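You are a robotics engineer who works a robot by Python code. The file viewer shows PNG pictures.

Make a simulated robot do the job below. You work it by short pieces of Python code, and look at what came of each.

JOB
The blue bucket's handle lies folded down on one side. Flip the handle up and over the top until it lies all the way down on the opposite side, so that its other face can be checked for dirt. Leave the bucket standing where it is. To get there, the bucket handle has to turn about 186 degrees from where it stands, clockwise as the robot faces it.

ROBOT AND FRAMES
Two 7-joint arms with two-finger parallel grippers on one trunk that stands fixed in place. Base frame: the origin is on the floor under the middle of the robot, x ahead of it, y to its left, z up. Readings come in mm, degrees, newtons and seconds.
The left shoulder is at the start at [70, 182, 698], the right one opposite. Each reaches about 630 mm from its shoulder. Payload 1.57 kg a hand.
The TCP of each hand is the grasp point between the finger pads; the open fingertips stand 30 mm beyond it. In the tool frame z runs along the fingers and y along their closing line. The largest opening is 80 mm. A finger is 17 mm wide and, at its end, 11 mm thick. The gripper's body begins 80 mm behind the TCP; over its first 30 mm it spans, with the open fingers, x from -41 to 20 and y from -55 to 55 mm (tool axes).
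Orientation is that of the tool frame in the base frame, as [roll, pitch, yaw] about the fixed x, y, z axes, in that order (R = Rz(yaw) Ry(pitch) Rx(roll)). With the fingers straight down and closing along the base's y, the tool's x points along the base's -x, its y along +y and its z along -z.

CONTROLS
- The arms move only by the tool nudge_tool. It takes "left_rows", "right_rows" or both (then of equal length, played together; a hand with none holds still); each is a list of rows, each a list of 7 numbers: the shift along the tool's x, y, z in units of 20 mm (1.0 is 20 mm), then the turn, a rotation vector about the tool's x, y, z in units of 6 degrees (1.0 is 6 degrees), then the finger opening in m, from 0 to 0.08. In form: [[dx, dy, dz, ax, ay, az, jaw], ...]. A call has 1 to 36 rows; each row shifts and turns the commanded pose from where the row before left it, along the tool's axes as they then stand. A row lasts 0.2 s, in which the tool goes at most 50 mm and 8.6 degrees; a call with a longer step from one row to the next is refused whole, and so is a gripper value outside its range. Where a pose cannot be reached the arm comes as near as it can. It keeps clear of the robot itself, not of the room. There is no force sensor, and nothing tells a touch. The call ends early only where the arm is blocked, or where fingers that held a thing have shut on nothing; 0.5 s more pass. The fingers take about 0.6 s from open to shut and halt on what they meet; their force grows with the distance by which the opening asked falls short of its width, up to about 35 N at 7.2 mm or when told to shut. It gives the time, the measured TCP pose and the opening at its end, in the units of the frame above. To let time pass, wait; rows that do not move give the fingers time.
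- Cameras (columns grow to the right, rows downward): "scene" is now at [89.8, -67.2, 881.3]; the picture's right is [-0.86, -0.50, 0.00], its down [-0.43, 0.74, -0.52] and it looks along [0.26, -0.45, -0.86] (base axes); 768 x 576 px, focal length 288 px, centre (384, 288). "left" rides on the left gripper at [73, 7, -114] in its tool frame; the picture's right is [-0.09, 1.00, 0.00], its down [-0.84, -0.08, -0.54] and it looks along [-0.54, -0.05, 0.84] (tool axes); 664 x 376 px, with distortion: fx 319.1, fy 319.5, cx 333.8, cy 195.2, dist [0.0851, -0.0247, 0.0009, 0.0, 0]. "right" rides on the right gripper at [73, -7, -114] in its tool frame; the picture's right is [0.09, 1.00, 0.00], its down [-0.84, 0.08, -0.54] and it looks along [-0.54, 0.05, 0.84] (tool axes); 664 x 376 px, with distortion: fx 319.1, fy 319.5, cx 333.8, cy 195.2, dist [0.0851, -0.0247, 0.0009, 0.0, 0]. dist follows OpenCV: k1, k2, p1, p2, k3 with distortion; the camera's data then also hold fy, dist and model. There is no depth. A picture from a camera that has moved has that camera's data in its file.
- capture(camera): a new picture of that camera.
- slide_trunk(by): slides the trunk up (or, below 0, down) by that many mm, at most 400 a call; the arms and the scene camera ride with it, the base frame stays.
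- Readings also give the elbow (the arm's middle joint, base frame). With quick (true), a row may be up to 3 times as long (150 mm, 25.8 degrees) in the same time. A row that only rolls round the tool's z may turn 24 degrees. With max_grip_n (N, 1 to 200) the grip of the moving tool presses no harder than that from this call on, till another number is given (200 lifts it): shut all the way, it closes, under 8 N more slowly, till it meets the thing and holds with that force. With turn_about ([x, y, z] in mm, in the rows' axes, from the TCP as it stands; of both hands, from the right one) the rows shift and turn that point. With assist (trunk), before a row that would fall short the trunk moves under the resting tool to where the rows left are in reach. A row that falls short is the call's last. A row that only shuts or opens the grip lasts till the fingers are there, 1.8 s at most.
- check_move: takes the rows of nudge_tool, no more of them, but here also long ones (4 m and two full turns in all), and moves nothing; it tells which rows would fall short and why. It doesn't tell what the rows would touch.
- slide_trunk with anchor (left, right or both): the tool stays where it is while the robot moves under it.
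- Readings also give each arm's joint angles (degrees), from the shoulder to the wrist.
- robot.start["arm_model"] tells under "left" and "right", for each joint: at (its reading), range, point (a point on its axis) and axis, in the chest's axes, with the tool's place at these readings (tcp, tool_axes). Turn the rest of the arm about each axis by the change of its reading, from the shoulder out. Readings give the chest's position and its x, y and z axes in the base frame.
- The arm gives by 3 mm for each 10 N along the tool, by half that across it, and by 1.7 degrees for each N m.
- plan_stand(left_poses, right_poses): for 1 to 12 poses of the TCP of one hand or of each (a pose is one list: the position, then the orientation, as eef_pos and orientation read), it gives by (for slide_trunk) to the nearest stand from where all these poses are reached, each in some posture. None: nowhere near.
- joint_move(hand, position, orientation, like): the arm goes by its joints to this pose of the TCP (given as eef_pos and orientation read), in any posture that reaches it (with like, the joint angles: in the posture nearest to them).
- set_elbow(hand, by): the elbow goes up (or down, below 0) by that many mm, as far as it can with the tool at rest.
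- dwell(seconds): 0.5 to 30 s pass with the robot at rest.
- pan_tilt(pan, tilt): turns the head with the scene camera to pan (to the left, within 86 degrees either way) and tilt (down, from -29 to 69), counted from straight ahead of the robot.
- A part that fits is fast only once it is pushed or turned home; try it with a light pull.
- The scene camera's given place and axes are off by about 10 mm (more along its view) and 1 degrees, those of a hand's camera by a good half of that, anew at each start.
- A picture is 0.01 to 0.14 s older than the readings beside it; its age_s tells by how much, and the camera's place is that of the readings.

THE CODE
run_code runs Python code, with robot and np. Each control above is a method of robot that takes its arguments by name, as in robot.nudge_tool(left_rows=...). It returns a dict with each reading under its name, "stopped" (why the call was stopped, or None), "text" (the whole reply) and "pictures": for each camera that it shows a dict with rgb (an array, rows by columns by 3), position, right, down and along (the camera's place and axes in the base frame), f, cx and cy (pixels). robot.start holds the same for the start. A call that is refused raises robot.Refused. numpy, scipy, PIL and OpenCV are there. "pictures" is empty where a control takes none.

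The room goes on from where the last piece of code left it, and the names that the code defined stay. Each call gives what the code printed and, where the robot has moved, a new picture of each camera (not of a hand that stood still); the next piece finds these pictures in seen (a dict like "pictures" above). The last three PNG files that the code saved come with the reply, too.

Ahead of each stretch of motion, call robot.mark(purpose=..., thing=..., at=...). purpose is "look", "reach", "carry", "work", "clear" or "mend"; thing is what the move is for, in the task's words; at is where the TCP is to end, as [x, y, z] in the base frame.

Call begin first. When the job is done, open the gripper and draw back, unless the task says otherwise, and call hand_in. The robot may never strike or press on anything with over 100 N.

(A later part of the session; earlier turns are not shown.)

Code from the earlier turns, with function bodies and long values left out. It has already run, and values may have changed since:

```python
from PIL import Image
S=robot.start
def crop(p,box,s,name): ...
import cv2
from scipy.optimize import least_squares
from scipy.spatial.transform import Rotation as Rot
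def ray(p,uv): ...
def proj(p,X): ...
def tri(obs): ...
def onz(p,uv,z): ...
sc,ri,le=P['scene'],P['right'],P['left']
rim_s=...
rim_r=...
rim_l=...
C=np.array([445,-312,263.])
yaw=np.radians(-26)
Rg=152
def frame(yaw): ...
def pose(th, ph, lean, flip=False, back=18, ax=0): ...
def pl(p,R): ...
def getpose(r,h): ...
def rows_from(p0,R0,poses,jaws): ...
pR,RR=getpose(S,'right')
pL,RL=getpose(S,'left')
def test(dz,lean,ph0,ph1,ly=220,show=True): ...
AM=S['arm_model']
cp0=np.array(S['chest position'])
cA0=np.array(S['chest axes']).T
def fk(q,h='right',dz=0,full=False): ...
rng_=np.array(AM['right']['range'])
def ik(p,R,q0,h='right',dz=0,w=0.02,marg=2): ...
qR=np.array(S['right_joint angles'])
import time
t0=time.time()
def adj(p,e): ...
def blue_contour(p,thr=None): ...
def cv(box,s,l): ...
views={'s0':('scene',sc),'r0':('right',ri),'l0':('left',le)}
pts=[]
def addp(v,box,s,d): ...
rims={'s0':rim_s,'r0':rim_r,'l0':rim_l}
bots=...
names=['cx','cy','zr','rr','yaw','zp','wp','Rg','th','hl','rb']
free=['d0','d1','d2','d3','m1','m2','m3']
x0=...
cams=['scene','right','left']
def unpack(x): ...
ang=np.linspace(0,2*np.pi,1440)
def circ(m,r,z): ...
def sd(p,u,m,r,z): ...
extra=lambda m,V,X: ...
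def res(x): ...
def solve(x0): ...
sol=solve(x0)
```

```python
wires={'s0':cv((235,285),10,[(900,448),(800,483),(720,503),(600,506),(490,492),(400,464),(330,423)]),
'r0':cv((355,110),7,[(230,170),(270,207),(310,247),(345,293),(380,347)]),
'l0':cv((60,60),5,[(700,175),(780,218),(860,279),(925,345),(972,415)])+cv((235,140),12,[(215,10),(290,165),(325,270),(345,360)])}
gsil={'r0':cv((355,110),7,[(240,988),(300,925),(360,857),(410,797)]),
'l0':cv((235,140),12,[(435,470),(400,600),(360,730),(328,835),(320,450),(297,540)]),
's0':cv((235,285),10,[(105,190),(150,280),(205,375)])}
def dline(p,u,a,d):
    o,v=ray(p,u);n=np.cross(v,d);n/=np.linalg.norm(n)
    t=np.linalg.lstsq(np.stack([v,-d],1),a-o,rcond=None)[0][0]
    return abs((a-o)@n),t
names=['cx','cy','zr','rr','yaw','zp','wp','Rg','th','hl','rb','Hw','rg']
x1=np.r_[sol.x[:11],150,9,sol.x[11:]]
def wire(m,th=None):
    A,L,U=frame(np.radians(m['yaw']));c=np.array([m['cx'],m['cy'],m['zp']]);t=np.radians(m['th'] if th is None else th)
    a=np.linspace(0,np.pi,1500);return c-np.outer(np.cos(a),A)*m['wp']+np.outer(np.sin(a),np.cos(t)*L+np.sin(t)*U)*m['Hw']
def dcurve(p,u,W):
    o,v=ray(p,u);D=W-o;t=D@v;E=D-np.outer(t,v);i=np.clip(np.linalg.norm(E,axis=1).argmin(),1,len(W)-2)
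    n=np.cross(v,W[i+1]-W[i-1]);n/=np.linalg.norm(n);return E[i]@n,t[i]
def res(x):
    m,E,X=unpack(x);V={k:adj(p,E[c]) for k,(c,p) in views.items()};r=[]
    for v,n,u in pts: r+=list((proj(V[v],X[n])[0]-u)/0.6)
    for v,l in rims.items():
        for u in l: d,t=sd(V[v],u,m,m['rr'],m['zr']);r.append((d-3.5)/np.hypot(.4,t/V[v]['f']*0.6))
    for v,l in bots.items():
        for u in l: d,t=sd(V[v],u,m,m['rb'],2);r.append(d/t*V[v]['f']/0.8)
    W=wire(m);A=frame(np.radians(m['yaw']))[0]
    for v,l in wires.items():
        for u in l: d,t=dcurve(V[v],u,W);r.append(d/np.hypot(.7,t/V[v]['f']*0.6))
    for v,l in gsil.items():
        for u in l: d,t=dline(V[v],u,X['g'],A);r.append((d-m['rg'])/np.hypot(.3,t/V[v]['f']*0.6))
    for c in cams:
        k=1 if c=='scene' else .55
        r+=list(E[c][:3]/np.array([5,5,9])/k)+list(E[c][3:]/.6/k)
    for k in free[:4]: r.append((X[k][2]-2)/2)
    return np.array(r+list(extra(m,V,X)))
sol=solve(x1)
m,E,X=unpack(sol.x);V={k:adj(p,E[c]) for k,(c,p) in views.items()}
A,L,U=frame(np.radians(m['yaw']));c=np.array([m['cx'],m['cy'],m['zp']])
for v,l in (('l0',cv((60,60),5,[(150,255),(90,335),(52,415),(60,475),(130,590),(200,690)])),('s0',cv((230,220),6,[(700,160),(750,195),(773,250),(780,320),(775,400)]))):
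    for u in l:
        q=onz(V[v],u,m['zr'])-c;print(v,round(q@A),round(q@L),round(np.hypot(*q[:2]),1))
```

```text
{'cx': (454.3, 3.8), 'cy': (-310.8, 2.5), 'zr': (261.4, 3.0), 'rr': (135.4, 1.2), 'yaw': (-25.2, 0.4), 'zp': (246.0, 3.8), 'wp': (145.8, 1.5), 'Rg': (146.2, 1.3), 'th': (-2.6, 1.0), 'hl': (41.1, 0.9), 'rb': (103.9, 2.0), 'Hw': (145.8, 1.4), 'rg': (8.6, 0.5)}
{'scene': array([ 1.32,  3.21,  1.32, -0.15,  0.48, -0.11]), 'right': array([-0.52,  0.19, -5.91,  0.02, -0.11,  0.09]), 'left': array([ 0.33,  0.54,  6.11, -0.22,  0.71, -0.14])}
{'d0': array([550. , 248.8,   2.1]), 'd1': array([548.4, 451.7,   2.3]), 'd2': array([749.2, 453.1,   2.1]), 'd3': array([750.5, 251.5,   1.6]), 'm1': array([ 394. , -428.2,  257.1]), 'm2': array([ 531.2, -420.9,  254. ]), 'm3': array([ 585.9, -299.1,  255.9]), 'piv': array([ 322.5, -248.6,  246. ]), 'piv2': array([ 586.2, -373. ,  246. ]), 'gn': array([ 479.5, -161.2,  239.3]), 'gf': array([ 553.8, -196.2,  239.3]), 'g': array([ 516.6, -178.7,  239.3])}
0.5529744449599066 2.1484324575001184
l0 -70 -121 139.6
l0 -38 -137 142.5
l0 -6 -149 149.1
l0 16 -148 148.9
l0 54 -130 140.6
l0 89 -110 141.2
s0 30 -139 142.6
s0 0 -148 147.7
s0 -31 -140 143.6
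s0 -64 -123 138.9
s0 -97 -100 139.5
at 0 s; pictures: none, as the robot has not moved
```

```python
def setmodel(m):
    global C,yaw,Rg
    C=np.array([m['cx'],m['cy'],m['zp']]);yaw=np.radians(m['yaw']);Rg=m['Rg']
setmodel(m)
mid=rng_.mean(1)
def ikm(p,R,q0,dz,w=0.02):
    lo,hi=rng_[:,0]+.5,rng_[:,1]-.5;q0=np.clip(q0,lo+.01,hi-.01)
    def f(q):
        a,B=fk(q,'right',dz);mg=np.minimum(q-rng_[:,0],rng_[:,1]-q)
        return np.r_[a-p,200*cv2.Rodrigues(R.T@B)[0][:,0],w*(q-q0),0.06*np.maximum(0,18-mg)]
    s=least_squares(f,q0,bounds=(lo,hi),max_nfev=60);return s.x,np.linalg.norm(s.fun[:6])
for dz in (-230,-280,-325):
  for lean in (55,62,70):
    q=np.array([35,-15,-35,60,-84,-93,0.]);print('--',dz,lean)
    for i,th in enumerate(np.linspace(-3,183,25)):
        q,e=ikm(*pose(th,90+(th-90)*87/93,lean,back=27,ax=-33),q,dz)
        if i%6==0 or e>1:print(round(th),q.round(),round(e,1),fk(q,dz=dz,full=True)[2][3].round())
```

```text
-- -230 55
-3 [  52.  -22.  -82.   18.  -25. -102.   30.] 8.1 [225. -78. 351.]
44 [  36.  -14.  -27.  100.  -63. -106.   -5.] 0.0 [ 210. -119.  310.]
90 [  50.  -18.   20.  139.  -39. -114.  -30.] 0.0 [ 244. -121.  348.]
136 [124.  16. 111. 125. -60. -99. -95.] 0.0 [ 245. -262.  575.]
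183 [ 156.   96.  133.   72. -109.  -73.  -75.] 0.0 [  70. -398.  426.]
-- -230 62
-3 [ 36. -17. -47.  40. -72. -96.  16.] 0.0 [ 202. -103.  310.]
44 [  30.  -10.  -31.  108.  -62. -101.   -4.] 0.0 [ 194. -135.  292.]
90 [  39.  -12.   15.  143.  -29. -111.  -19.] 3.6 [ 223. -141.  315.]
98 [  45.  -12.   28.  143.  -22. -114.  -23.] 9.1 [ 237. -145.  329.]
106 [  57.  -18.   48.  143.  -20. -114.  -37.] 9.7 [ 258. -132.  364.]
113 [  75.  -20.   72.  143.  -23. -114.  -55.] 5.1 [ 278. -129.  420.]
136 [ 124.   16.  116.  132.  -51. -101. -102.] 0.0 [ 245. -263.  574.]
183 [154.  93. 132.  83. -96. -73. -86.] 0.0 [  72. -400.  436.]
-- -230 70
-3 [ 24.  -9. -45.  62. -78. -89.   7.] 0.0 [ 173. -132.  280.]
44 [ 23.  -4. -33. 115. -60. -95.  -2.] 0.0 [ 173. -156.  275.]
82 [ 25.  -7.  -1. 143. -33. -98.  -7.] 7.9 [ 184. -157.  281.]
90 [  29.   -8.    9.  143.  -26. -100.   -8.] 18.5 [ 196. -156.  289.]
98 [  34.   -8.   23.  143.  -15. -102.  -11.] 25.2 [ 209. -160.  298.]
106 [  36.   -6.   38.  143.    1. -106.  -12.] 25.8 [ 213. -174.  300.]
113 [  29.    1.   48.  143.   19. -104.   -3.] 20.2 [ 190. -201.  284.]
121 [  22.    2.   56.  143.   31. -100.    4.] 10.2 [ 165. -210.  271.]
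136 [ 20.  -0.  71. 137.  45. -96.   5.] 0.0 [ 151. -203.  264.]
183 [ 15.  -0.  91.  93.  74. -87.  -1.] 0.0 [ 128. -205.  256.]
-- -280 55
-3 [  43.  -21.  -41.   40.  -73. -102.    8.] 0.0 [218. -89. 284.]
44 [  45.  -18.  -24.  100.  -65. -109.  -15.] 0.0 [ 230. -106.  287.]
90 [  66.  -22.   24.  132.  -51. -114.  -38.] 3.9 [ 267. -107.  354.]
98 [  75.  -22.   37.  133.  -50. -114.  -45.] 5.6 [ 275. -111.  380.]
136 [131.   9. 101. 125. -66. -99. -86.] 0.0 [ 235. -238.  553.]
183 [142.  77. 133.  86. -92. -84. -78.] 0.0 [ 104. -399.  434.]
-- -280 62
-3 [ 33. -14. -45.  61. -75. -99.  -1.] 0.0 [ 199. -116.  252.]
44 [  39.  -14.  -27.  109.  -63. -105.  -15.] 0.0 [ 217. -120.  266.]
90 [  58.  -19.   19.  140.  -43. -114.  -33.] 0.0 [ 258. -117.  323.]
136 [130.   8. 105. 133. -57. -99. -92.] 0.0 [ 237. -233.  551.]
183 [140.  74. 133.  96. -82. -86. -86.] 0.0 [ 111. -397.  442.]
-- -280 70
-3 [ 25.  -7. -45.  77. -77. -91.  -7.] 0.0 [ 175. -138.  229.]
44 [  32.   -8.  -31.  118.  -60. -100.  -13.] 0.0 [ 201. -140.  245.]
90 [  47.  -13.   13.  143.  -33. -110.  -22.] 9.0 [ 243. -137.  289.]
98 [  54.  -14.   26.  143.  -28. -113.  -26.] 14.7 [ 256. -139.  307.]
106 [  63.  -16.   42.  143.  -24. -114.  -35.] 16.8 [ 269. -135.  335.]
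113 [  78.  -19.   63.  143.  -25. -114.  -50.] 15.1 [ 281. -132.  382.]
121 [  98.  -16.   85.  143.  -31. -112.  -68.] 9.7 [ 285. -144.  448.]
129 [ 118.   -6.  103.  143.  -39. -106.  -88.] 1.5 [ 267. -180.  516.]
136 [ 129.    7.  112.  140.  -46. -102.  -98.] 0.0 [ 241. -231.  546.]
183 [144.  74. 132. 106. -74. -86. -96.] 0.0 [ 109. -397.  444.]
-- -325 55
-3 [  42.  -20.  -40.   55.  -76. -104.   -6.] 0.0 [219. -95. 236.]
44 [  55.  -21.  -20.   97.  -67. -112.  -21.] 0.0 [248. -98. 273.]
67 [  65.  -22.   -1.  113.  -63. -114.  -30.] 1.2 [262. -98. 306.]
74 [  68.  -22.    6.  117.  -61. -114.  -33.] 4.9 [ 267. -101.  318.]
82 [  73.  -22.   15.  120.  -59. -114.  -36.] 7.7 [ 272. -104.  334.]
90 [  80.  -22.   26.  122.  -58. -114.  -41.] 8.5 [ 277. -108.  356.]
98 [  88.  -22.   38.  124.  -59. -114.  -47.] 4.7 [ 278. -112.  384.]
136 [136.   4.  94. 122. -72. -98. -76.] 0.0 [ 224. -218.  526.]
183 [138.  62. 125.  94. -82. -96. -75.] 0.0 [ 138. -383.  429.]
-- -325 62
-3 [  35.  -13.  -43.   72.  -76. -100.  -13.] 0.0 [ 204. -117.  210.]
44 [  48.  -17.  -24.  107.  -64. -109.  -22.] 0.0 [ 238. -109.  251.]
90 [  73.  -22.   21.  132.  -53. -114.  -40.] 1.1 [ 272. -106.  331.]
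98 [  80.  -22.   33.  134.  -51. -114.  -44.] 2.7 [ 277. -110.  353.]
136 [134.   1.  96. 131. -63. -99. -81.] 0.0 [ 229. -208.  522.]
183 [139.  59. 124. 104. -74. -97. -81.] 0.0 [ 144. -379.  437.]
-- -325 70
-3 [ 28.  -7. -44.  86. -75. -94. -18.] 0.0 [ 185. -139.  190.]
44 [  42.  -12.  -28.  117.  -60. -104.  -22.] 0.0 [ 226. -126.  227.]
90 [  62.  -17.   15.  141.  -41. -114.  -32.] 0.0 [ 266. -124.  291.]
113 [  87.  -21.   56.  143.  -38. -114.  -52.] 1.4 [ 282. -123.  375.]
136 [ 132.   -1.  100.  139.  -52. -100.  -86.] 0.0 [ 236. -199.  516.]
183 [140.  57. 126. 114. -66. -97. -89.] 0.0 [ 147. -376.  442.]
at 0 s; pictures: none, as the robot has not moved
```

```python
LEAN=65
def gpose(th,back=0,out=0,ph=None,a=25):
    ph=th if ph is None else ph
    p,R=pose(th,ph,LEAN,back=0,ax=a)
    return p-R@np.array([8.5+out,0,9+back]),R
for dz in (-150,-190,-230,-270,-310):
    q=np.array([35,-15,-35,60,-84,-93,0.]);print('--',dz)
    for i,th in enumerate(np.linspace(-3,183,25)):
        q,e=ikm(*gpose(th),q,dz)
        if i%6==0 or e>1:print(round(th),q.round(),round(e,1),fk(q,dz=dz,full=True)[2][3].round(),fk(q,dz=dz,full=True)[2][5].round())
```

```text
-- -150
-3 [ 44. -14. -53.  12. -63. -73.  32.] 46.4 [ 223. -111.  406.] [364. -45. 277.]
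5 [ 47. -15. -52.  12. -60. -74.  36.] 31.7 [ 229. -107.  416.] [376. -37. 294.]
12 [ 50. -16. -53.  12. -55. -75.  39.] 16.1 [ 235. -104.  425.] [388. -32. 312.]
44 [ 39.   9. -44.  81. -40. -90.  26.] 0.0 [ 219. -201.  387.] [377. -77. 416.]
90 [ 17.  30.  -3. 122.  -3. -80.  35.] 0.0 [ 146. -290.  371.] [ 301. -238.  492.]
136 [ -9.  28.  40. 103.  60. -44.  19.] 0.0 [  59. -297.  360.] [ 224. -400.  416.]
183 [ 18.  35.  57.  12. 110. -69. -40.] 11.1 [ 134. -322.  390.] [ 193. -451.  245.]
-- -190
-3 [ 47. -16. -49.  12. -66. -76.  28.] 29.0 [ 230. -106.  378.] [378. -34. 258.]
5 [ 50. -17. -50.  12. -61. -77.  32.] 15.5 [ 237. -102.  388.] [390. -27. 279.]
12 [ 54. -17. -51.  14. -55. -79.  34.] 1.3 [ 243. -101.  398.] [402. -22. 300.]
44 [ 40.   7. -38.  87. -42. -93.  16.] 0.0 [ 225. -194.  351.] [377. -77. 416.]
90 [ 25.  19.   5. 124.  -5. -89.  19.] 0.0 [ 179. -256.  331.] [ 301. -238.  492.]
136 [ 12.  15.  54. 109.  49. -72.  11.] 0.0 [ 127. -258.  309.] [ 224. -400.  416.]
183 [ 19.  24.  77.  40.  84. -74. -21.] 0.0 [ 136. -292.  329.] [ 196. -461.  233.]
-- -230
-3 [ 51. -18. -44.  12. -69. -79.  24.] 13.2 [ 238. -101.  351.] [392. -25. 243.]
5 [ 54. -18. -47.  14. -62. -80.  26.] 1.3 [244. -98. 361.] [404. -17. 267.]
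44 [ 43.   3. -32.  90. -44. -94.   7.] 0.0 [ 233. -183.  320.] [377. -77. 416.]
90 [ 36.  11.   9. 124.  -9. -97.   7.] 0.0 [ 215. -229.  309.] [ 301. -238.  492.]
136 [ 28.  13.  59. 112.  39. -89.   7.] 0.0 [ 179. -249.  288.] [ 224. -400.  416.]
183 [ 24.  17.  85.  61.  70. -81.  -6.] 0.0 [ 156. -269.  284.] [ 196. -461.  233.]
-- -270
-3 [ 51. -17. -39.  21. -73. -82.  15.] 0.2 [ 241. -104.  313.] [405. -16. 233.]
44 [ 46.  -2. -26.  92. -47. -95.  -3.] 0.0 [ 243. -165.  292.] [377. -77. 416.]
90 [  51.   -5.   19.  121.  -22. -100.  -14.] 0.0 [ 254. -171.  307.] [ 301. -238.  492.]
136 [  55.    7.   69.  114.   17. -107.  -10.] 0.0 [ 252. -228.  312.] [ 224. -400.  416.]
183 [ 34.  15.  91.  74.  57. -90.   1.] 0.0 [ 185. -260.  256.] [ 196. -461.  233.]
-- -310
-3 [ 47. -11. -39.  46. -71. -86.  -2.] 0.0 [ 237. -126.  255.] [406. -16. 233.]
44 [ 53.  -4. -23.  92. -47. -98. -10.] 0.0 [ 257. -158.  274.] [377. -77. 416.]
90 [  63.   -8.   21.  117.  -29. -103.  -20.] 0.0 [ 274. -161.  307.] [ 301. -238.  492.]
136 [ 104.    1.   92.  114.  -31. -103.  -53.] 0.0 [ 283. -207.  437.] [ 224. -400.  416.]
183 [  99.   42.  141.   84.  -38. -104.  -54.] 0.0 [ 224. -339.  393.] [ 196. -461.  233.]
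at 0 s; pictures: none, as the robot has not moved
```

```python
DZ=-310
pp,PR=gpose(-3,back=70)
qpre,e=ikm(pp,PR,np.array([47,-11,-39,46,-71,-86,-2.]),DZ);print(qpre.round(),e,pl(pp,PR))
up=np.array([0,0,-DZ])
def orth(R):
    u,_,v=np.linalg.svd(R);return u@v
way=[fk(qR+(qpre-qR)*t) for t in np.linspace(0,1,11)[1:-1]];way=[(p,orth(R)) for p,R in way]+[(pp+up,PR)]
for p,R in way:print(np.round(pl(p,R)),R[:,2].round(2))
arc=[gpose(t) for t in np.linspace(-3,183,17)]+[gpose(183,back=70)]
arc=[(p+up,R) for p,R in arc]
def chk(way,ly=240):
    ps=way+arc
    lr=rows_from(pL,RL,[(pL+[0,ly*min(1,(i+1)/6),0],RL) for i in range(len(ps))],0.08)
    r=robot.check_move(right_rows=rows_from(pR,RR,ps,0.04),left_rows=lr);print(r['text'])
chk(way)
```

```text
[ 43. -15. -51.  53. -67. -99.  -5.] 0.013954458064852201 [495.20335334076213, -123.30602894120393, 236.1825544966603, -88.73119275709253, -2.718701275621881, -140.27747023394792]
[ 256. -362.  528.  180.    4.  167.] [ 0.07 -0.01 -1.  ]
[ 262. -396.  479. -179.    4.  158.] [ 0.06 -0.05 -1.  ]
[ 261. -410.  422. -175.    2.  153.] [-0.01 -0.09 -1.  ]
[ 262. -404.  368. -169.   -2.  153.] [-0.11 -0.15 -0.98]
[ 273. -383.  329. -162.   -4.  158.] [-0.18 -0.26 -0.95]
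[ 300. -353.  312. -153.   -6.  167.] [-0.19 -0.42 -0.89]
[ 345. -317.  322. -143.   -6.  179.] [-0.09 -0.6  -0.79]
[ 403. -271.  363. -129.   -5. -167.] [ 0.13 -0.77 -0.63]
[ 461. -208.  440. -111.   -3. -153.] [ 0.41 -0.84 -0.36]
[ 495. -123.  546.  -89.   -3. -140.] [ 0.64 -0.77  0.02]
right hand would fall short: row 5, 6, 7, 8, 9, 10, 11, 12, 13, 14, 15, 16 (row 5: joint 1 at its end (1 is at the shoulder); short by 23.0 mm and 5.0 degrees; another posture of the arm reaches the last pose; with assist the robot looks for a place from which the rows are in reach)
at 0 s; pictures: scene
```

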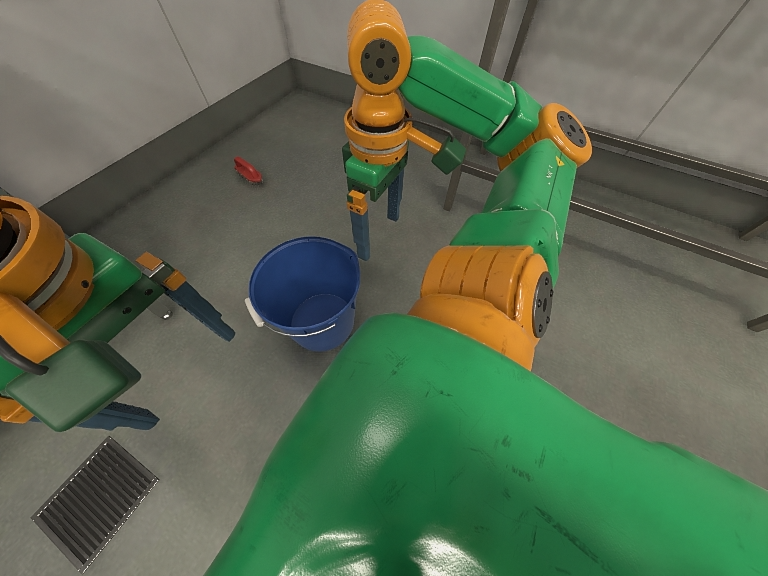

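```python
def qway(qs,n=4):
    w=[];q0=qR
    for q in qs:
        q=np.array(q,float);w+=[fk(q0+(q-q0)*t) for t in np.linspace(0,1,n+1)[1:]];q0=q
    w=[(p,orth(R)) for p,R in w];w[-1]=(pp+up,PR);return w
for via in ([20,20,10,125,0,-90,20],[10,30,40,135,40,-90,30],[50,40,70,130,30,-110,20],[0,20,20,130,30,-60,20],[70,0,20,115,-20,-105,-10]):
    w=qway([via,qpre]);print(via,[p.round().tolist() for p,R in w]);chk(w)
```

```text
[20, 20, 10, 125, 0, -90, 20] [[288.0, -358.0, 535.0], [340.0, -379.0, 516.0], [398.0, -371.0, 519.0], [455.0, -335.0, 564.0], [477.0, -290.0, 492.0], [485.0, -238.0, 463.0], [492.0, -185.0, 483.0], [495.0, -123.0, 546.0]]
right hand would fall short: row 6, 7, 8, 9, 10, 11, 12, 13, 14 (row 6: joint 1, 2 at its end (1 is at the shoulder); short by 47.0 mm and 18.0 degrees; another posture of the arm reaches the last pose; with assist the robot looks for a place from which the rows are in reach)
[10, 30, 40, 135, 40, -90, 30] [[282.0, -335.0, 558.0], [327.0, -349.0, 566.0], [368.0, -357.0, 586.0], [402.0, -359.0, 619.0], [447.0, -332.0, 491.0], [462.0, -266.0, 418.0], [478.0, -206.0, 438.0], [495.0, -123.0, 546.0]]
right hand would fall short: row 8 (row 8: the arm would meet the robot's body; short by 38.0 mm and 12.0 degrees; another posture of the arm reaches the last pose; with assist the robot looks for a place from which the rows are in reach)
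[50, 40, 70, 130, 30, -110, 20] [[296.0, -365.0, 628.0], [310.0, -419.0, 704.0], [286.0, -473.0, 759.0], [253.0, -516.0, 775.0], [406.0, -468.0, 653.0], [473.0, -366.0, 540.0], [490.0, -261.0, 503.0], [495.0, -123.0, 546.0]]
right hand would fall short: row 7, 8, 9, 10, 11, 12, 13, 14 (row 7: joint 1, 2 at its end (1 is at the shoulder); short by 60.0 mm and 23.0 degrees; another posture of the arm reaches the last pose; with assist the robot looks for a place from which the rows are in reach)
[0, 20, 20, 130, 30, -60, 20] [[293.0, -325.0, 532.0], [350.0, -325.0, 517.0], [405.0, -309.0, 525.0], [452.0, -276.0, 562.0], [481.0, -240.0, 448.0], [484.0, -193.0, 397.0], [491.0, -164.0, 431.0], [495.0, -123.0, 546.0]]
every row is in reach
[70, 0, 20, 115, -20, -105, -10] [[309.0, -381.0, 574.0], [375.0, -410.0, 594.0], [442.0, -390.0, 653.0], [470.0, -332.0, 773.0], [512.0, -272.0, 699.0], [522.0, -222.0, 629.0], [513.0, -176.0, 578.0], [495.0, -123.0, 546.0]]
right hand would fall short: row 6, 7, 8, 9, 10, 11, 12, 13, 14 (row 6: joint 1, 2 at its end (1 is at the shoulder); short by 37.0 mm and 12.0 degrees; another posture of the arm reaches the last pose; with assist the robot looks for a place from which the rows are in reach)
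at 0 s; pictures: scene
```

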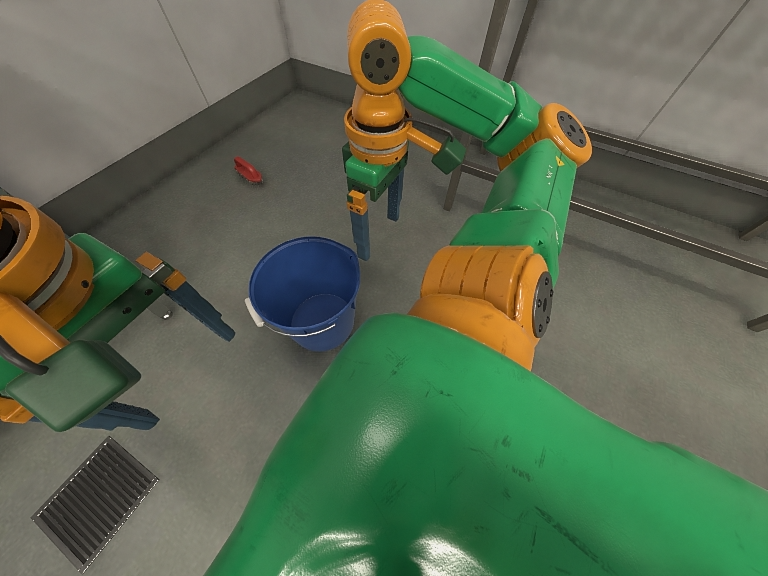

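```python
def resample(fn,n,ease=True):
    ts=np.linspace(0,1,200);ps=[fn(t) for t in ts]
    d=[max(np.linalg.norm(a[0]-b[0])/45,np.degrees(Rot.from_matrix(a[1].T@b[1]).magnitude())/8.3) for a,b in zip(ps,ps[1:])]
    s=np.r_[0,np.cumsum(d)]
    if n is None:n=int(np.ceil(s[-1]+1.2))
    w=np.ones(n)
    if ease:w[0]=w[-1]=.5
    return [fn(t) for t in np.interp(np.cumsum(w)/w.sum()*s[-1],s,ts)]
def wrist(p,R):return p-210*R[:,2]
w0,w1=wrist(pR,RR),wrist(pp+up,PR);print(w0,w1)
rv=Rot.from_matrix(RR.T@PR).as_rotvec();print(np.degrees(np.linalg.norm(rv)))
def mk(dp,drv):
    def fn(t):
        b=4*t*(1-t);return pR+(pp+up-pR)*t+b*np.array(dp),Rot.from_rotvec(b*np.radians(drv)).as_matrix()@RR@Rot.from_rotvec(rv*t).as_matrix()
    return fn
arc=[gpose(t) for t in np.linspace(-3,183,12)]+[gpose(183,back=70)];arc=[(p+up,R) for p,R in arc]
for dp in ([0,0,0],[30,-20,-50],[50,-30,-100]):
  for drv in ([0,0,0],[0,-25,0],[10,-45,0]):
    w=resample(mk(dp,drv),None);print(dp,drv,len(w),wrist(*w[len(w)//2]).round());chk(w)
```

```text
[ 238.86715754 -319.1658787   774.5993603 ] [360.86184783  38.03456006 541.53774702]
98.7468582081892
[0, 0, 0] [0, 0, 0] 14 [305. -58. 679.]
right hand would fall short: row 7, 8, 9, 10, 11, 12, 13, 14, 15, 16, 17, 18 (row 7: joint 1, 2 at its end (1 is at the shoulder); short by 8.0 mm and 2.0 degrees; another posture of the arm reaches the last pose; with assist the robot looks for a place from which the rows are in reach)
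[0, 0, 0] [0, -25, 0] 15 [238. -95. 665.]
right hand would fall short: row 4, 5, 6, 7, 8, 9, 10, 11, 12, 13, 14, 15, 16, 17, 18, 19 (row 4: joint 4 at its end (1 is at the shoulder); short by 19.0 mm and 9.0 degrees; another posture of the arm reaches the last pose; with assist the robot looks for a place from which the rows are in reach)
[0, 0, 0] [10, -45, 0] 19 [ 210. -102.  626.]
right hand would fall short: row 4, 5, 6, 7, 8, 9, 10, 11, 12, 13, 14, 15, 16, 17, 18, 19, 20, 21, 22, 23 (row 4: joint 4 at its end (1 is at the shoulder); short by 15.0 mm and 9.0 degrees; another posture of the arm reaches the last pose; with assist the robot looks for a place from which the rows are in reach)
[30, -20, -50] [0, 0, 0] 14 [335. -78. 631.]
right hand would fall short: row 7, 8, 9, 10, 11, 12, 13, 14, 15, 16, 17, 18 (row 7: joint 1, 2 at its end (1 is at the shoulder); short by 15.0 mm and 5.0 degrees; another posture of the arm reaches the last pose; with assist the robot looks for a place from which the rows are in reach)
[30, -20, -50] [0, -25, 0] 15 [ 268. -115.  615.]
right hand would fall short: row 4, 5, 6, 7, 8, 9, 10, 11, 12, 13, 14, 15, 16, 17, 18, 19 (row 4: joint 4 at its end (1 is at the shoulder); short by 7.0 mm and 3.0 degrees; another posture of the arm reaches the last pose; with assist the robot looks for a place from which the rows are in reach)
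[30, -20, -50] [10, -45, 0] 19 [ 240. -122.  576.]
right hand would fall short: row 4, 5, 6, 7, 8, 9, 10, 11, 12, 13, 14, 15, 16, 17, 18, 19, 20, 21, 22, 23 (row 4: joint 4 at its end (1 is at the shoulder); short by 14.0 mm and 6.0 degrees; another posture of the arm reaches the last pose; with assist the robot looks for a place from which the rows are in reach)
[50, -30, -100] [0, 0, 0] 14 [354. -89. 583.]
right hand would fall short: row 6, 7, 8, 9, 10, 11, 12, 13, 14, 15, 16, 17, 18 (row 6: joint 1, 2 at its end (1 is at the shoulder); short by 8.0 mm and 2.0 degrees; another posture of the arm reaches the last pose; with assist the robot looks for a place from which the rows are in reach)
[50, -30, -100] [0, -25, 0] 15 [ 288. -125.  565.]
right hand would fall short: row 7, 8, 9, 10, 11, 12, 13, 14, 15, 16, 17, 18, 19 (row 7: joint 1, 2 at its end (1 is at the shoulder); short by 7.0 mm and 2.0 degrees; another posture of the arm reaches the last pose; with assist the robot looks for a place from which the rows are in reach)
[50, -30, -100] [10, -45, 0] 19 [ 260. -132.  526.]
right hand would fall short: row 4, 5, 6, 7, 8, 9, 10, 11, 12, 13, 14, 15, 16, 17, 18, 19, 20, 21, 22, 23 (row 4: joint 4 at its end (1 is at the shoulder); short by 11.0 mm and 4.0 degrees; another posture of the arm reaches the last pose; with assist the robot looks for a place from which the rows are in reach)
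at 0 s; pictures: scene
```

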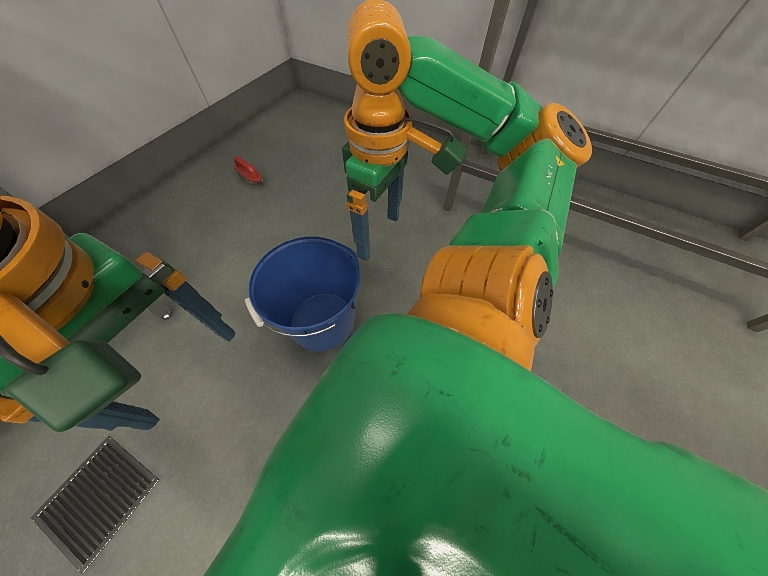

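```python
def mk2(wm,drv):
    wc=2*np.array(wm)-(w0+w1)/2
    def fn(t):
        b=4*t*(1-t);R=Rot.from_rotvec(b*np.radians(drv)).as_matrix()@RR@Rot.from_rotvec(rv*t).as_matrix()
        return (1-t)**2*w0+2*t*(1-t)*wc+t*t*w1+210*R[:,2],R
    return fn
def lrows(n,ly=240,k=8):
    return rows_from(pL,RL,[(pL+[0,ly*(1-np.cos(np.pi*min(1,(i+1)/k)))/2,0],RL) for i in range(n)],0.08)
def chk2(way):
    ps=way+arc
    return robot.check_move(right_rows=rows_from(pR,RR,ps,0.04),left_rows=lrows(len(ps)))['text']
t0=time.time();good=[]
for wm in ([240,-200,580],[240,-200,530],[210,-200,520],[260,-170,520],[250,-240,560]):
  for drv in ([0,-15,0],[10,-35,0],[20,-50,0]):
    w=resample(mk2(wm,drv),None)
    if len(w)>23:continue
    ps=np.array([pR]+[p for p,R in w]);t=chk2(w)
    print(wm,drv,len(w),np.linalg.norm(np.diff(ps,axis=0),axis=1).sum().round(),ps[:,2].min().round(),t[:170])
print(time.time()-t0)
```

```text
[240, -200, 580] [0, -15, 0] 15 446.0 457.0 right hand would fall short: row 8, 9, 10, 11, 12, 13, 14, 15, 16, 17, 18, 19 (row 8: joint 1, 2 at its end (1 is at the shoulder); short by 8.0 mm and 3.0 degrees; anoth
[240, -200, 580] [10, -35, 0] 17 407.0 480.0 right hand would fall short: row 9, 10, 11, 12, 13, 14, 15, 16, 17, 18, 19, 20, 21 (row 9: joint 1, 2 at its end (1 is at the shoulder); short by 3.0 mm and 2.0 degrees; 
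[240, -200, 580] [20, -50, 0] 20 386.0 504.0 right hand would fall short: row 11, 12, 13, 14, 15, 16, 17, 18, 19, 20, 21, 22, 23, 24 (row 11: joint 1, 2 at its end (1 is at the shoulder); short by 12.0 mm and 8.0 de
[240, -200, 530] [0, -15, 0] 16 505.0 407.0 right hand would fall short: row 7, 8, 9, 10, 11, 12, 13, 14, 15, 16, 17, 18, 19, 20 (row 7: joint 1, 2 at its end (1 is at the shoulder); short by 9.0 mm and 4.0 degrees
[240, -200, 530] [10, -35, 0] 17 455.0 431.0 right hand would fall short: row 8, 9, 10, 11, 12, 13, 14, 15, 16, 17, 18, 19, 20, 21 (row 8: joint 1 at its end (1 is at the shoulder); short by 11.0 mm and 6.0 degrees;
[240, -200, 530] [20, -50, 0] 20 423.0 455.0 right hand would fall short: row 33 (row 33: the arm would meet the robot's body; short by 43.0 mm and 0.0 degrees; another posture of the arm reaches the last pose; with
[210, -200, 520] [0, -15, 0] 16 522.0 397.0 every row is in reach
[210, -200, 520] [10, -35, 0] 17 462.0 421.0 every row is in reach
[210, -200, 520] [20, -50, 0] 20 421.0 446.0 right hand would fall short: row 33 (row 33: the arm would meet the robot's body; short by 47.0 mm and 0.0 degrees; another posture of the arm reaches the last pose; with
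[260, -170, 520] [0, -15, 0] 15 496.0 397.0 right hand would fall short: row 6, 7, 8, 9, 10, 11, 12, 13, 14, 15, 16, 17, 18, 19 (row 6: joint 1, 2 at its end (1 is at the shoulder); short by 5.0 mm and 2.0 degrees;
[260, -170, 520] [10, -35, 0] 17 454.0 421.0 right hand would fall short: row 7, 8, 9, 10, 11, 12, 13, 14, 15, 16, 17, 18, 19, 20, 21 (row 7: joint 1, 2 at its end (1 is at the shoulder); short by 5.0 mm and 2.0 deg
[260, -170, 520] [20, -50, 0] 20 424.0 446.0 right hand would fall short: row 9, 10, 11, 12, 13, 14, 15, 16, 17, 18, 19, 20, 21, 22, 23, 24 (row 9: joint 1, 2 at its end (1 is at the shoulder); short by 15.0 mm and 
[250, -240, 560] [0, -15, 0] 16 511.0 437.0 right hand would fall short: row 8, 9, 10, 11, 12, 13, 14, 15, 16, 17, 18, 19, 20 (row 8: joint 1, 2 at its end (1 is at the shoulder); short by 5.0 mm and 2.0 degrees; a
[250, -240, 560] [10, -35, 0] 17 466.0 460.0 every row is in reach
[250, -240, 560] [20, -50, 0] 20 438.0 484.0 right hand would fall short: row 33 (row 33: the arm would meet the robot's body; short by 44.0 mm and 0.0 degrees; another posture of the arm reaches the last pose; with
15.83248233795166
at 0 s; pictures: scene
```

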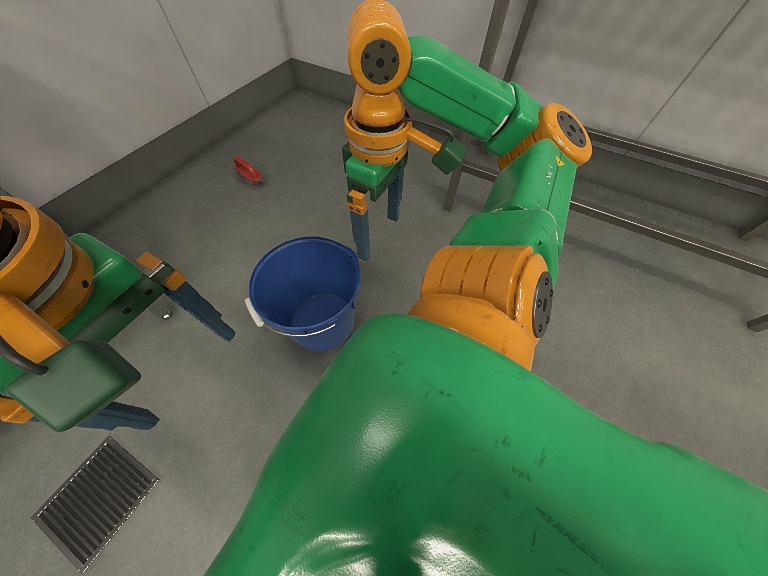

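```python
for nm,us in (('orange',[(452,2),(470,20),(500,35),(540,39),(580,33),(610,25)]),('green',[(522,2),(545,14),(580,20),(620,15),(660,3)])):
    s=least_squares(lambda a:[np.hypot(*onz(ri,u,a[1])[:2])-a[0] for u in us],[230,100]);print(nm,s.x.round(),s.fun.round(1))
print(robot.plan_stand(right_poses=[pl(pp,PR)]+[pl(*gpose(t)) for t in np.linspace(-3,183,9)])['text'])
appr=resample(mk2([235,-230,545],[10,-35,0]),None);print(len(appr),chk2(appr))
for (p,R) in appr:print(p.round(),wrist(p,R).round())
```

```text
orange [218.  75.] [ 2.7  1.  -1.7 -4.  -2.1  4.1]
green [181. 172.] [ 1.2 -0.1 -1.1 -1.5  1.6]
by: None
17 every row is in reach
[ 249. -323.  550.] [ 236. -319.  759.]
[ 271. -330.  523.] [ 231. -317.  729.]
[ 293. -337.  501.] [ 226. -314.  698.]
[ 314. -343.  482.] [ 223. -308.  668.]
[ 333. -348.  467.] [ 221. -299.  638.]
[ 349. -351.  456.] [ 221. -287.  609.]
[ 364. -352.  449.] [ 224. -270.  582.]
[ 376. -348.  446.] [ 230. -247.  558.]
[ 385. -338.  447.] [ 239. -219.  538.]
[ 394. -322.  452.] [ 252. -186.  525.]
[ 404. -300.  462.] [ 267. -151.  517.]
[ 416. -273.  475.] [ 283. -115.  515.]
[ 430. -243.  491.] [300. -80. 517.]
[ 446. -211.  507.] [318. -45. 521.]
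[ 465. -176.  523.] [335. -11. 528.]
[ 485. -141.  539.] [352.  22. 537.]
[ 495. -123.  546.] [361.  38. 542.]
at 0 s; pictures: scene
```

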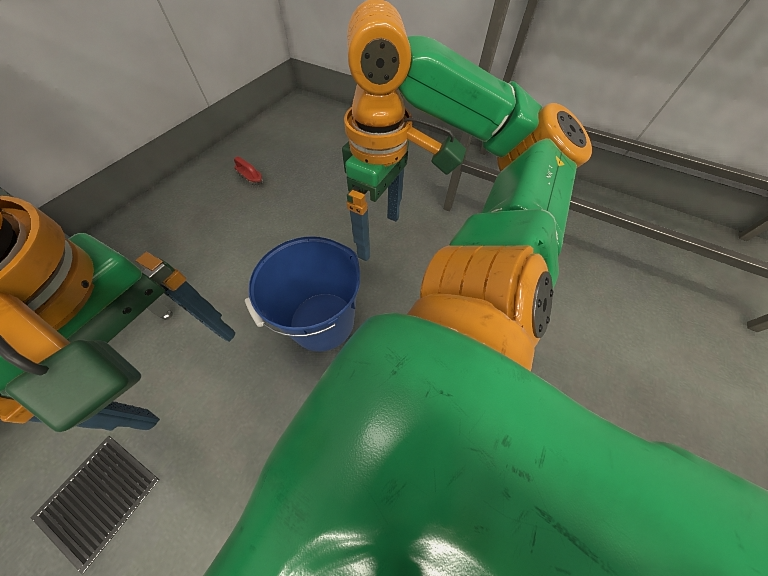

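```python
print('pre',robot.plan_stand(right_poses=[pl(pp,PR)])['text'])
for t in (-3,10,20,45,90,135,160,183):
    print(t,robot.plan_stand(right_poses=[pl(*gpose(t))])['text'])
for b in (15,30,50):print('back',b,robot.plan_stand(right_poses=[pl(*gpose(-3,back=b))])['text'])
print(robot.plan_stand(left_poses=[pl(pL+[0,240,-310],RL)],right_poses=[pl(pp,PR)]+[pl(*gpose(t)) for t in np.linspace(-3,183,9)])['text'])
```

```text
pre by: -300.0
-3 by: None
10 by: -300.0
20 by: -300.0
45 by: -200.0
90 by: 0.0
135 by: -100.0
160 by: -200.0
183 by: -300.0
back 15 by: None
back 30 by: None
back 50 by: None
by: None
at 0 s; pictures: scene
```

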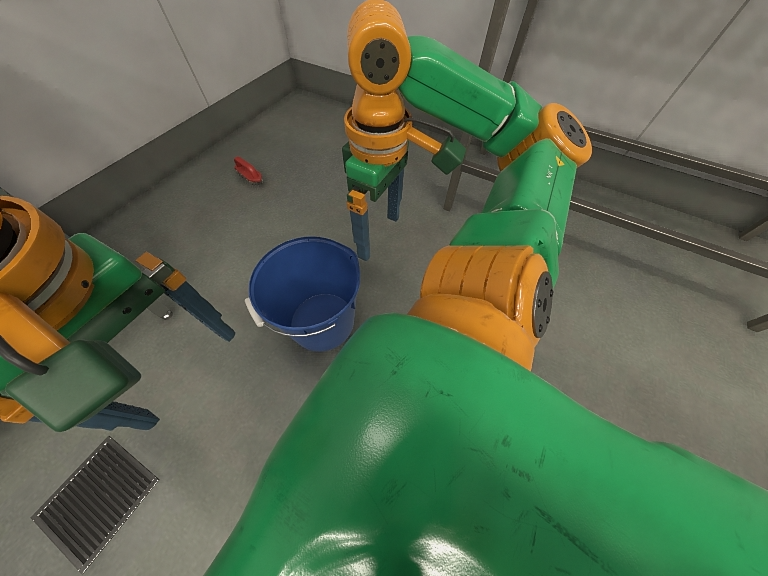

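```python
DZ=-325;up=np.array([0,0,-DZ])
pp,PR=gpose(-3,back=65)
w1=wrist(pp+up,PR)
arc=[gpose(t) for t in np.linspace(-3,183,16)]+[gpose(183,back=70)];arc=[(p+up,R) for p,R in arc]
appr=resample(mk2([235,-230,550],[10,-35,0]),None);t=chk2(appr);print(len(appr),t)
def show(r):
    print(r['stopped'],r['text'])
if 'every row' in t:
    robot.mark(purpose='reach',thing="the blue bucket's handle",at=[float(v) for v in pp+up])
    r=robot.nudge_tool(right_rows=rows_from(pR,RR,appr,0.044),left_rows=lrows(len(appr)));show(r)
```

```text
17 every row is in reach
None time_s: 4.5
left_eef_pos: [277.0, 209.1, 632.5]
left_orientation: [179.9, -0.1, -179.9]
left_width: 80.3
left_joint angles: [119.7, 61.7, -83.5, 118.8, 119.6, -110.8, 63.5]
left_elbow: [175.0, 365.0, 759.5]
right_eef_pos: [497.5, -128.1, 561.1]
right_orientation: [-88.4, -2.7, -140.2]
right_width: 44.2
right_joint angles: [42.7, -13.5, -49.6, 58.2, -68.5, -99.1, -9.0]
right_elbow: [221.5, -117.0, 553.6]
left joints allow a turn about the tool's z of: [230.0, -110.0]
right joints allow a turn about the tool's z of: [90.0, -170.0]
trunk travel left (down, up): [-336.0, 604.0]
chest position: [0.7, 1.0, 697.3]
chest axes: [[1.0, 0.0, -0.0024], [0.0, 1.0, -0.0012], [0.0024, 0.0012, 1.0]]
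head pan, tilt: [-59.7, 58.8]
at 4 s; pictures: scene, right, left
```

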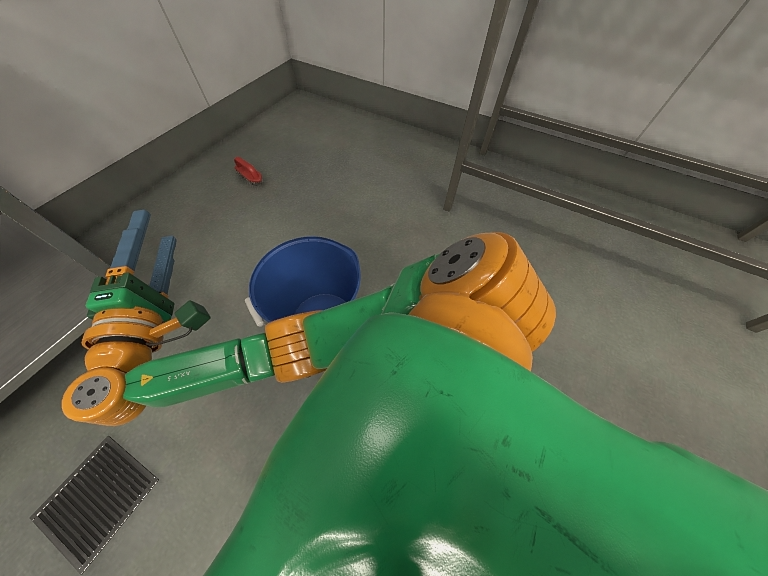

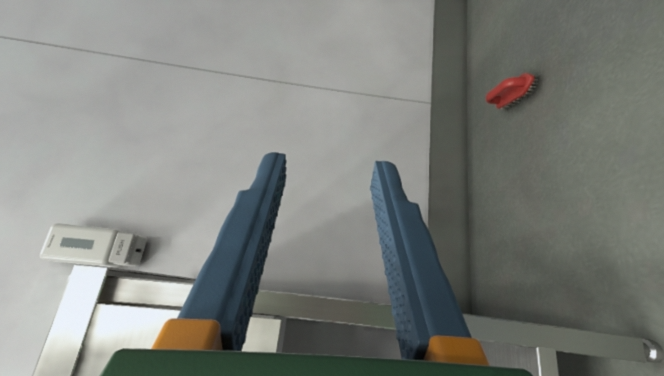

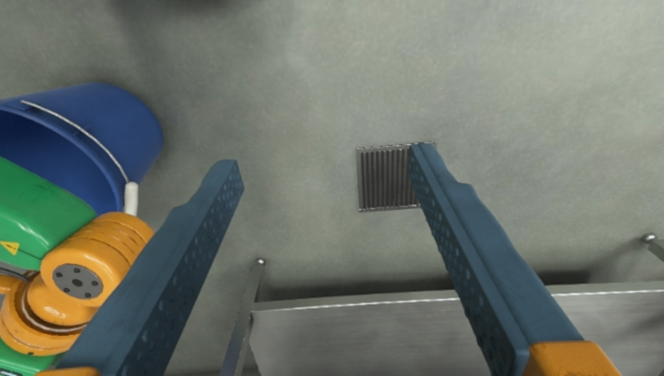

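```python
P1=dict(seen)
robot.mark(purpose='reach',thing="the blue bucket's handle",at=[float(v) for v in pp])
r=robot.slide_trunk(by=-225);show(r)
P2={c:robot.capture(camera=c)['pictures'][c] for c in cams};r2=r
def overlay(p,c,box,s,name,th=None,draw=True):
    m,E,X=unpack(sol.x);v=adj(p,E[c])
    im=Image.fromarray(p['rgb']).crop(box);im=np.array(im.resize((im.width*s,im.height*s),Image.BICUBIC))
    if draw:
        A,L,U=frame(np.radians(m['yaw']));a=np.linspace(0,2*np.pi,20);ring=m['rg']*(np.outer(np.cos(a),L)+np.outer(np.sin(a),U))
        t=np.radians(m['th'] if th is None else th);g=np.array([m['cx'],m['cy'],m['zp']])+m['Rg']*(np.cos(t)*L+np.sin(t)*U)
        for W,col in ((circ(m,m['rr'],m['zr'])[::12],(255,255,0)),(wire(m,th)[::25],(255,0,0)),(g-A*m['hl']+ring,(255,0,255)),(g+A*m['hl']+ring,(255,0,255)),(circ(m,m['rb'],2)[::24],(0,255,255))):
            W=W[(W-v['position'])@v['along']>0.55*np.linalg.norm(W-v['position'],axis=1)]
            if len(W):
                for u in (proj(v,W)-box[:2])*s: cv2.circle(im,(int(u[0]),int(u[1])),1,col,-1)
    Image.fromarray(im).save(name)
overlay(P2['right'],'right',(300,0,664,260),3,'a.png')
overlay(P1['left'],'left',(0,70,180,230),6,'b.png')
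overlay(P2['scene'],'scene',(120,80,400,320),4,'c.png')
```

```text
None time_s: 7.8
left_eef_pos: [276.7, 208.1, 407.0]
left_orientation: [-180.0, -0.1, -179.9]
left_width: 80.3
left_joint angles: [119.9, 61.7, -83.9, 118.8, 119.4, -110.5, 63.3]
left_elbow: [175.2, 365.0, 539.9]
right_eef_pos: [497.7, -128.8, 336.8]
right_orientation: [-88.4, -2.7, -140.3]
right_width: 44.2
right_joint angles: [42.9, -13.4, -49.7, 57.7, -68.2, -99.0, -8.6]
right_elbow: [223.7, -117.5, 330.4]
trunk travel left (down, up): [-111.0, 829.0]
chest position: [1.8, 0.6, 474.0]
chest axes: [[1.0, 0.0, -0.0024], [0.0, 1.0, -0.0013], [0.0024, 0.0013, 1.0]]
head pan, tilt: [-59.7, 58.8]
at 8 s; pictures: scene, right, left, a.png, b.png, c.png
```

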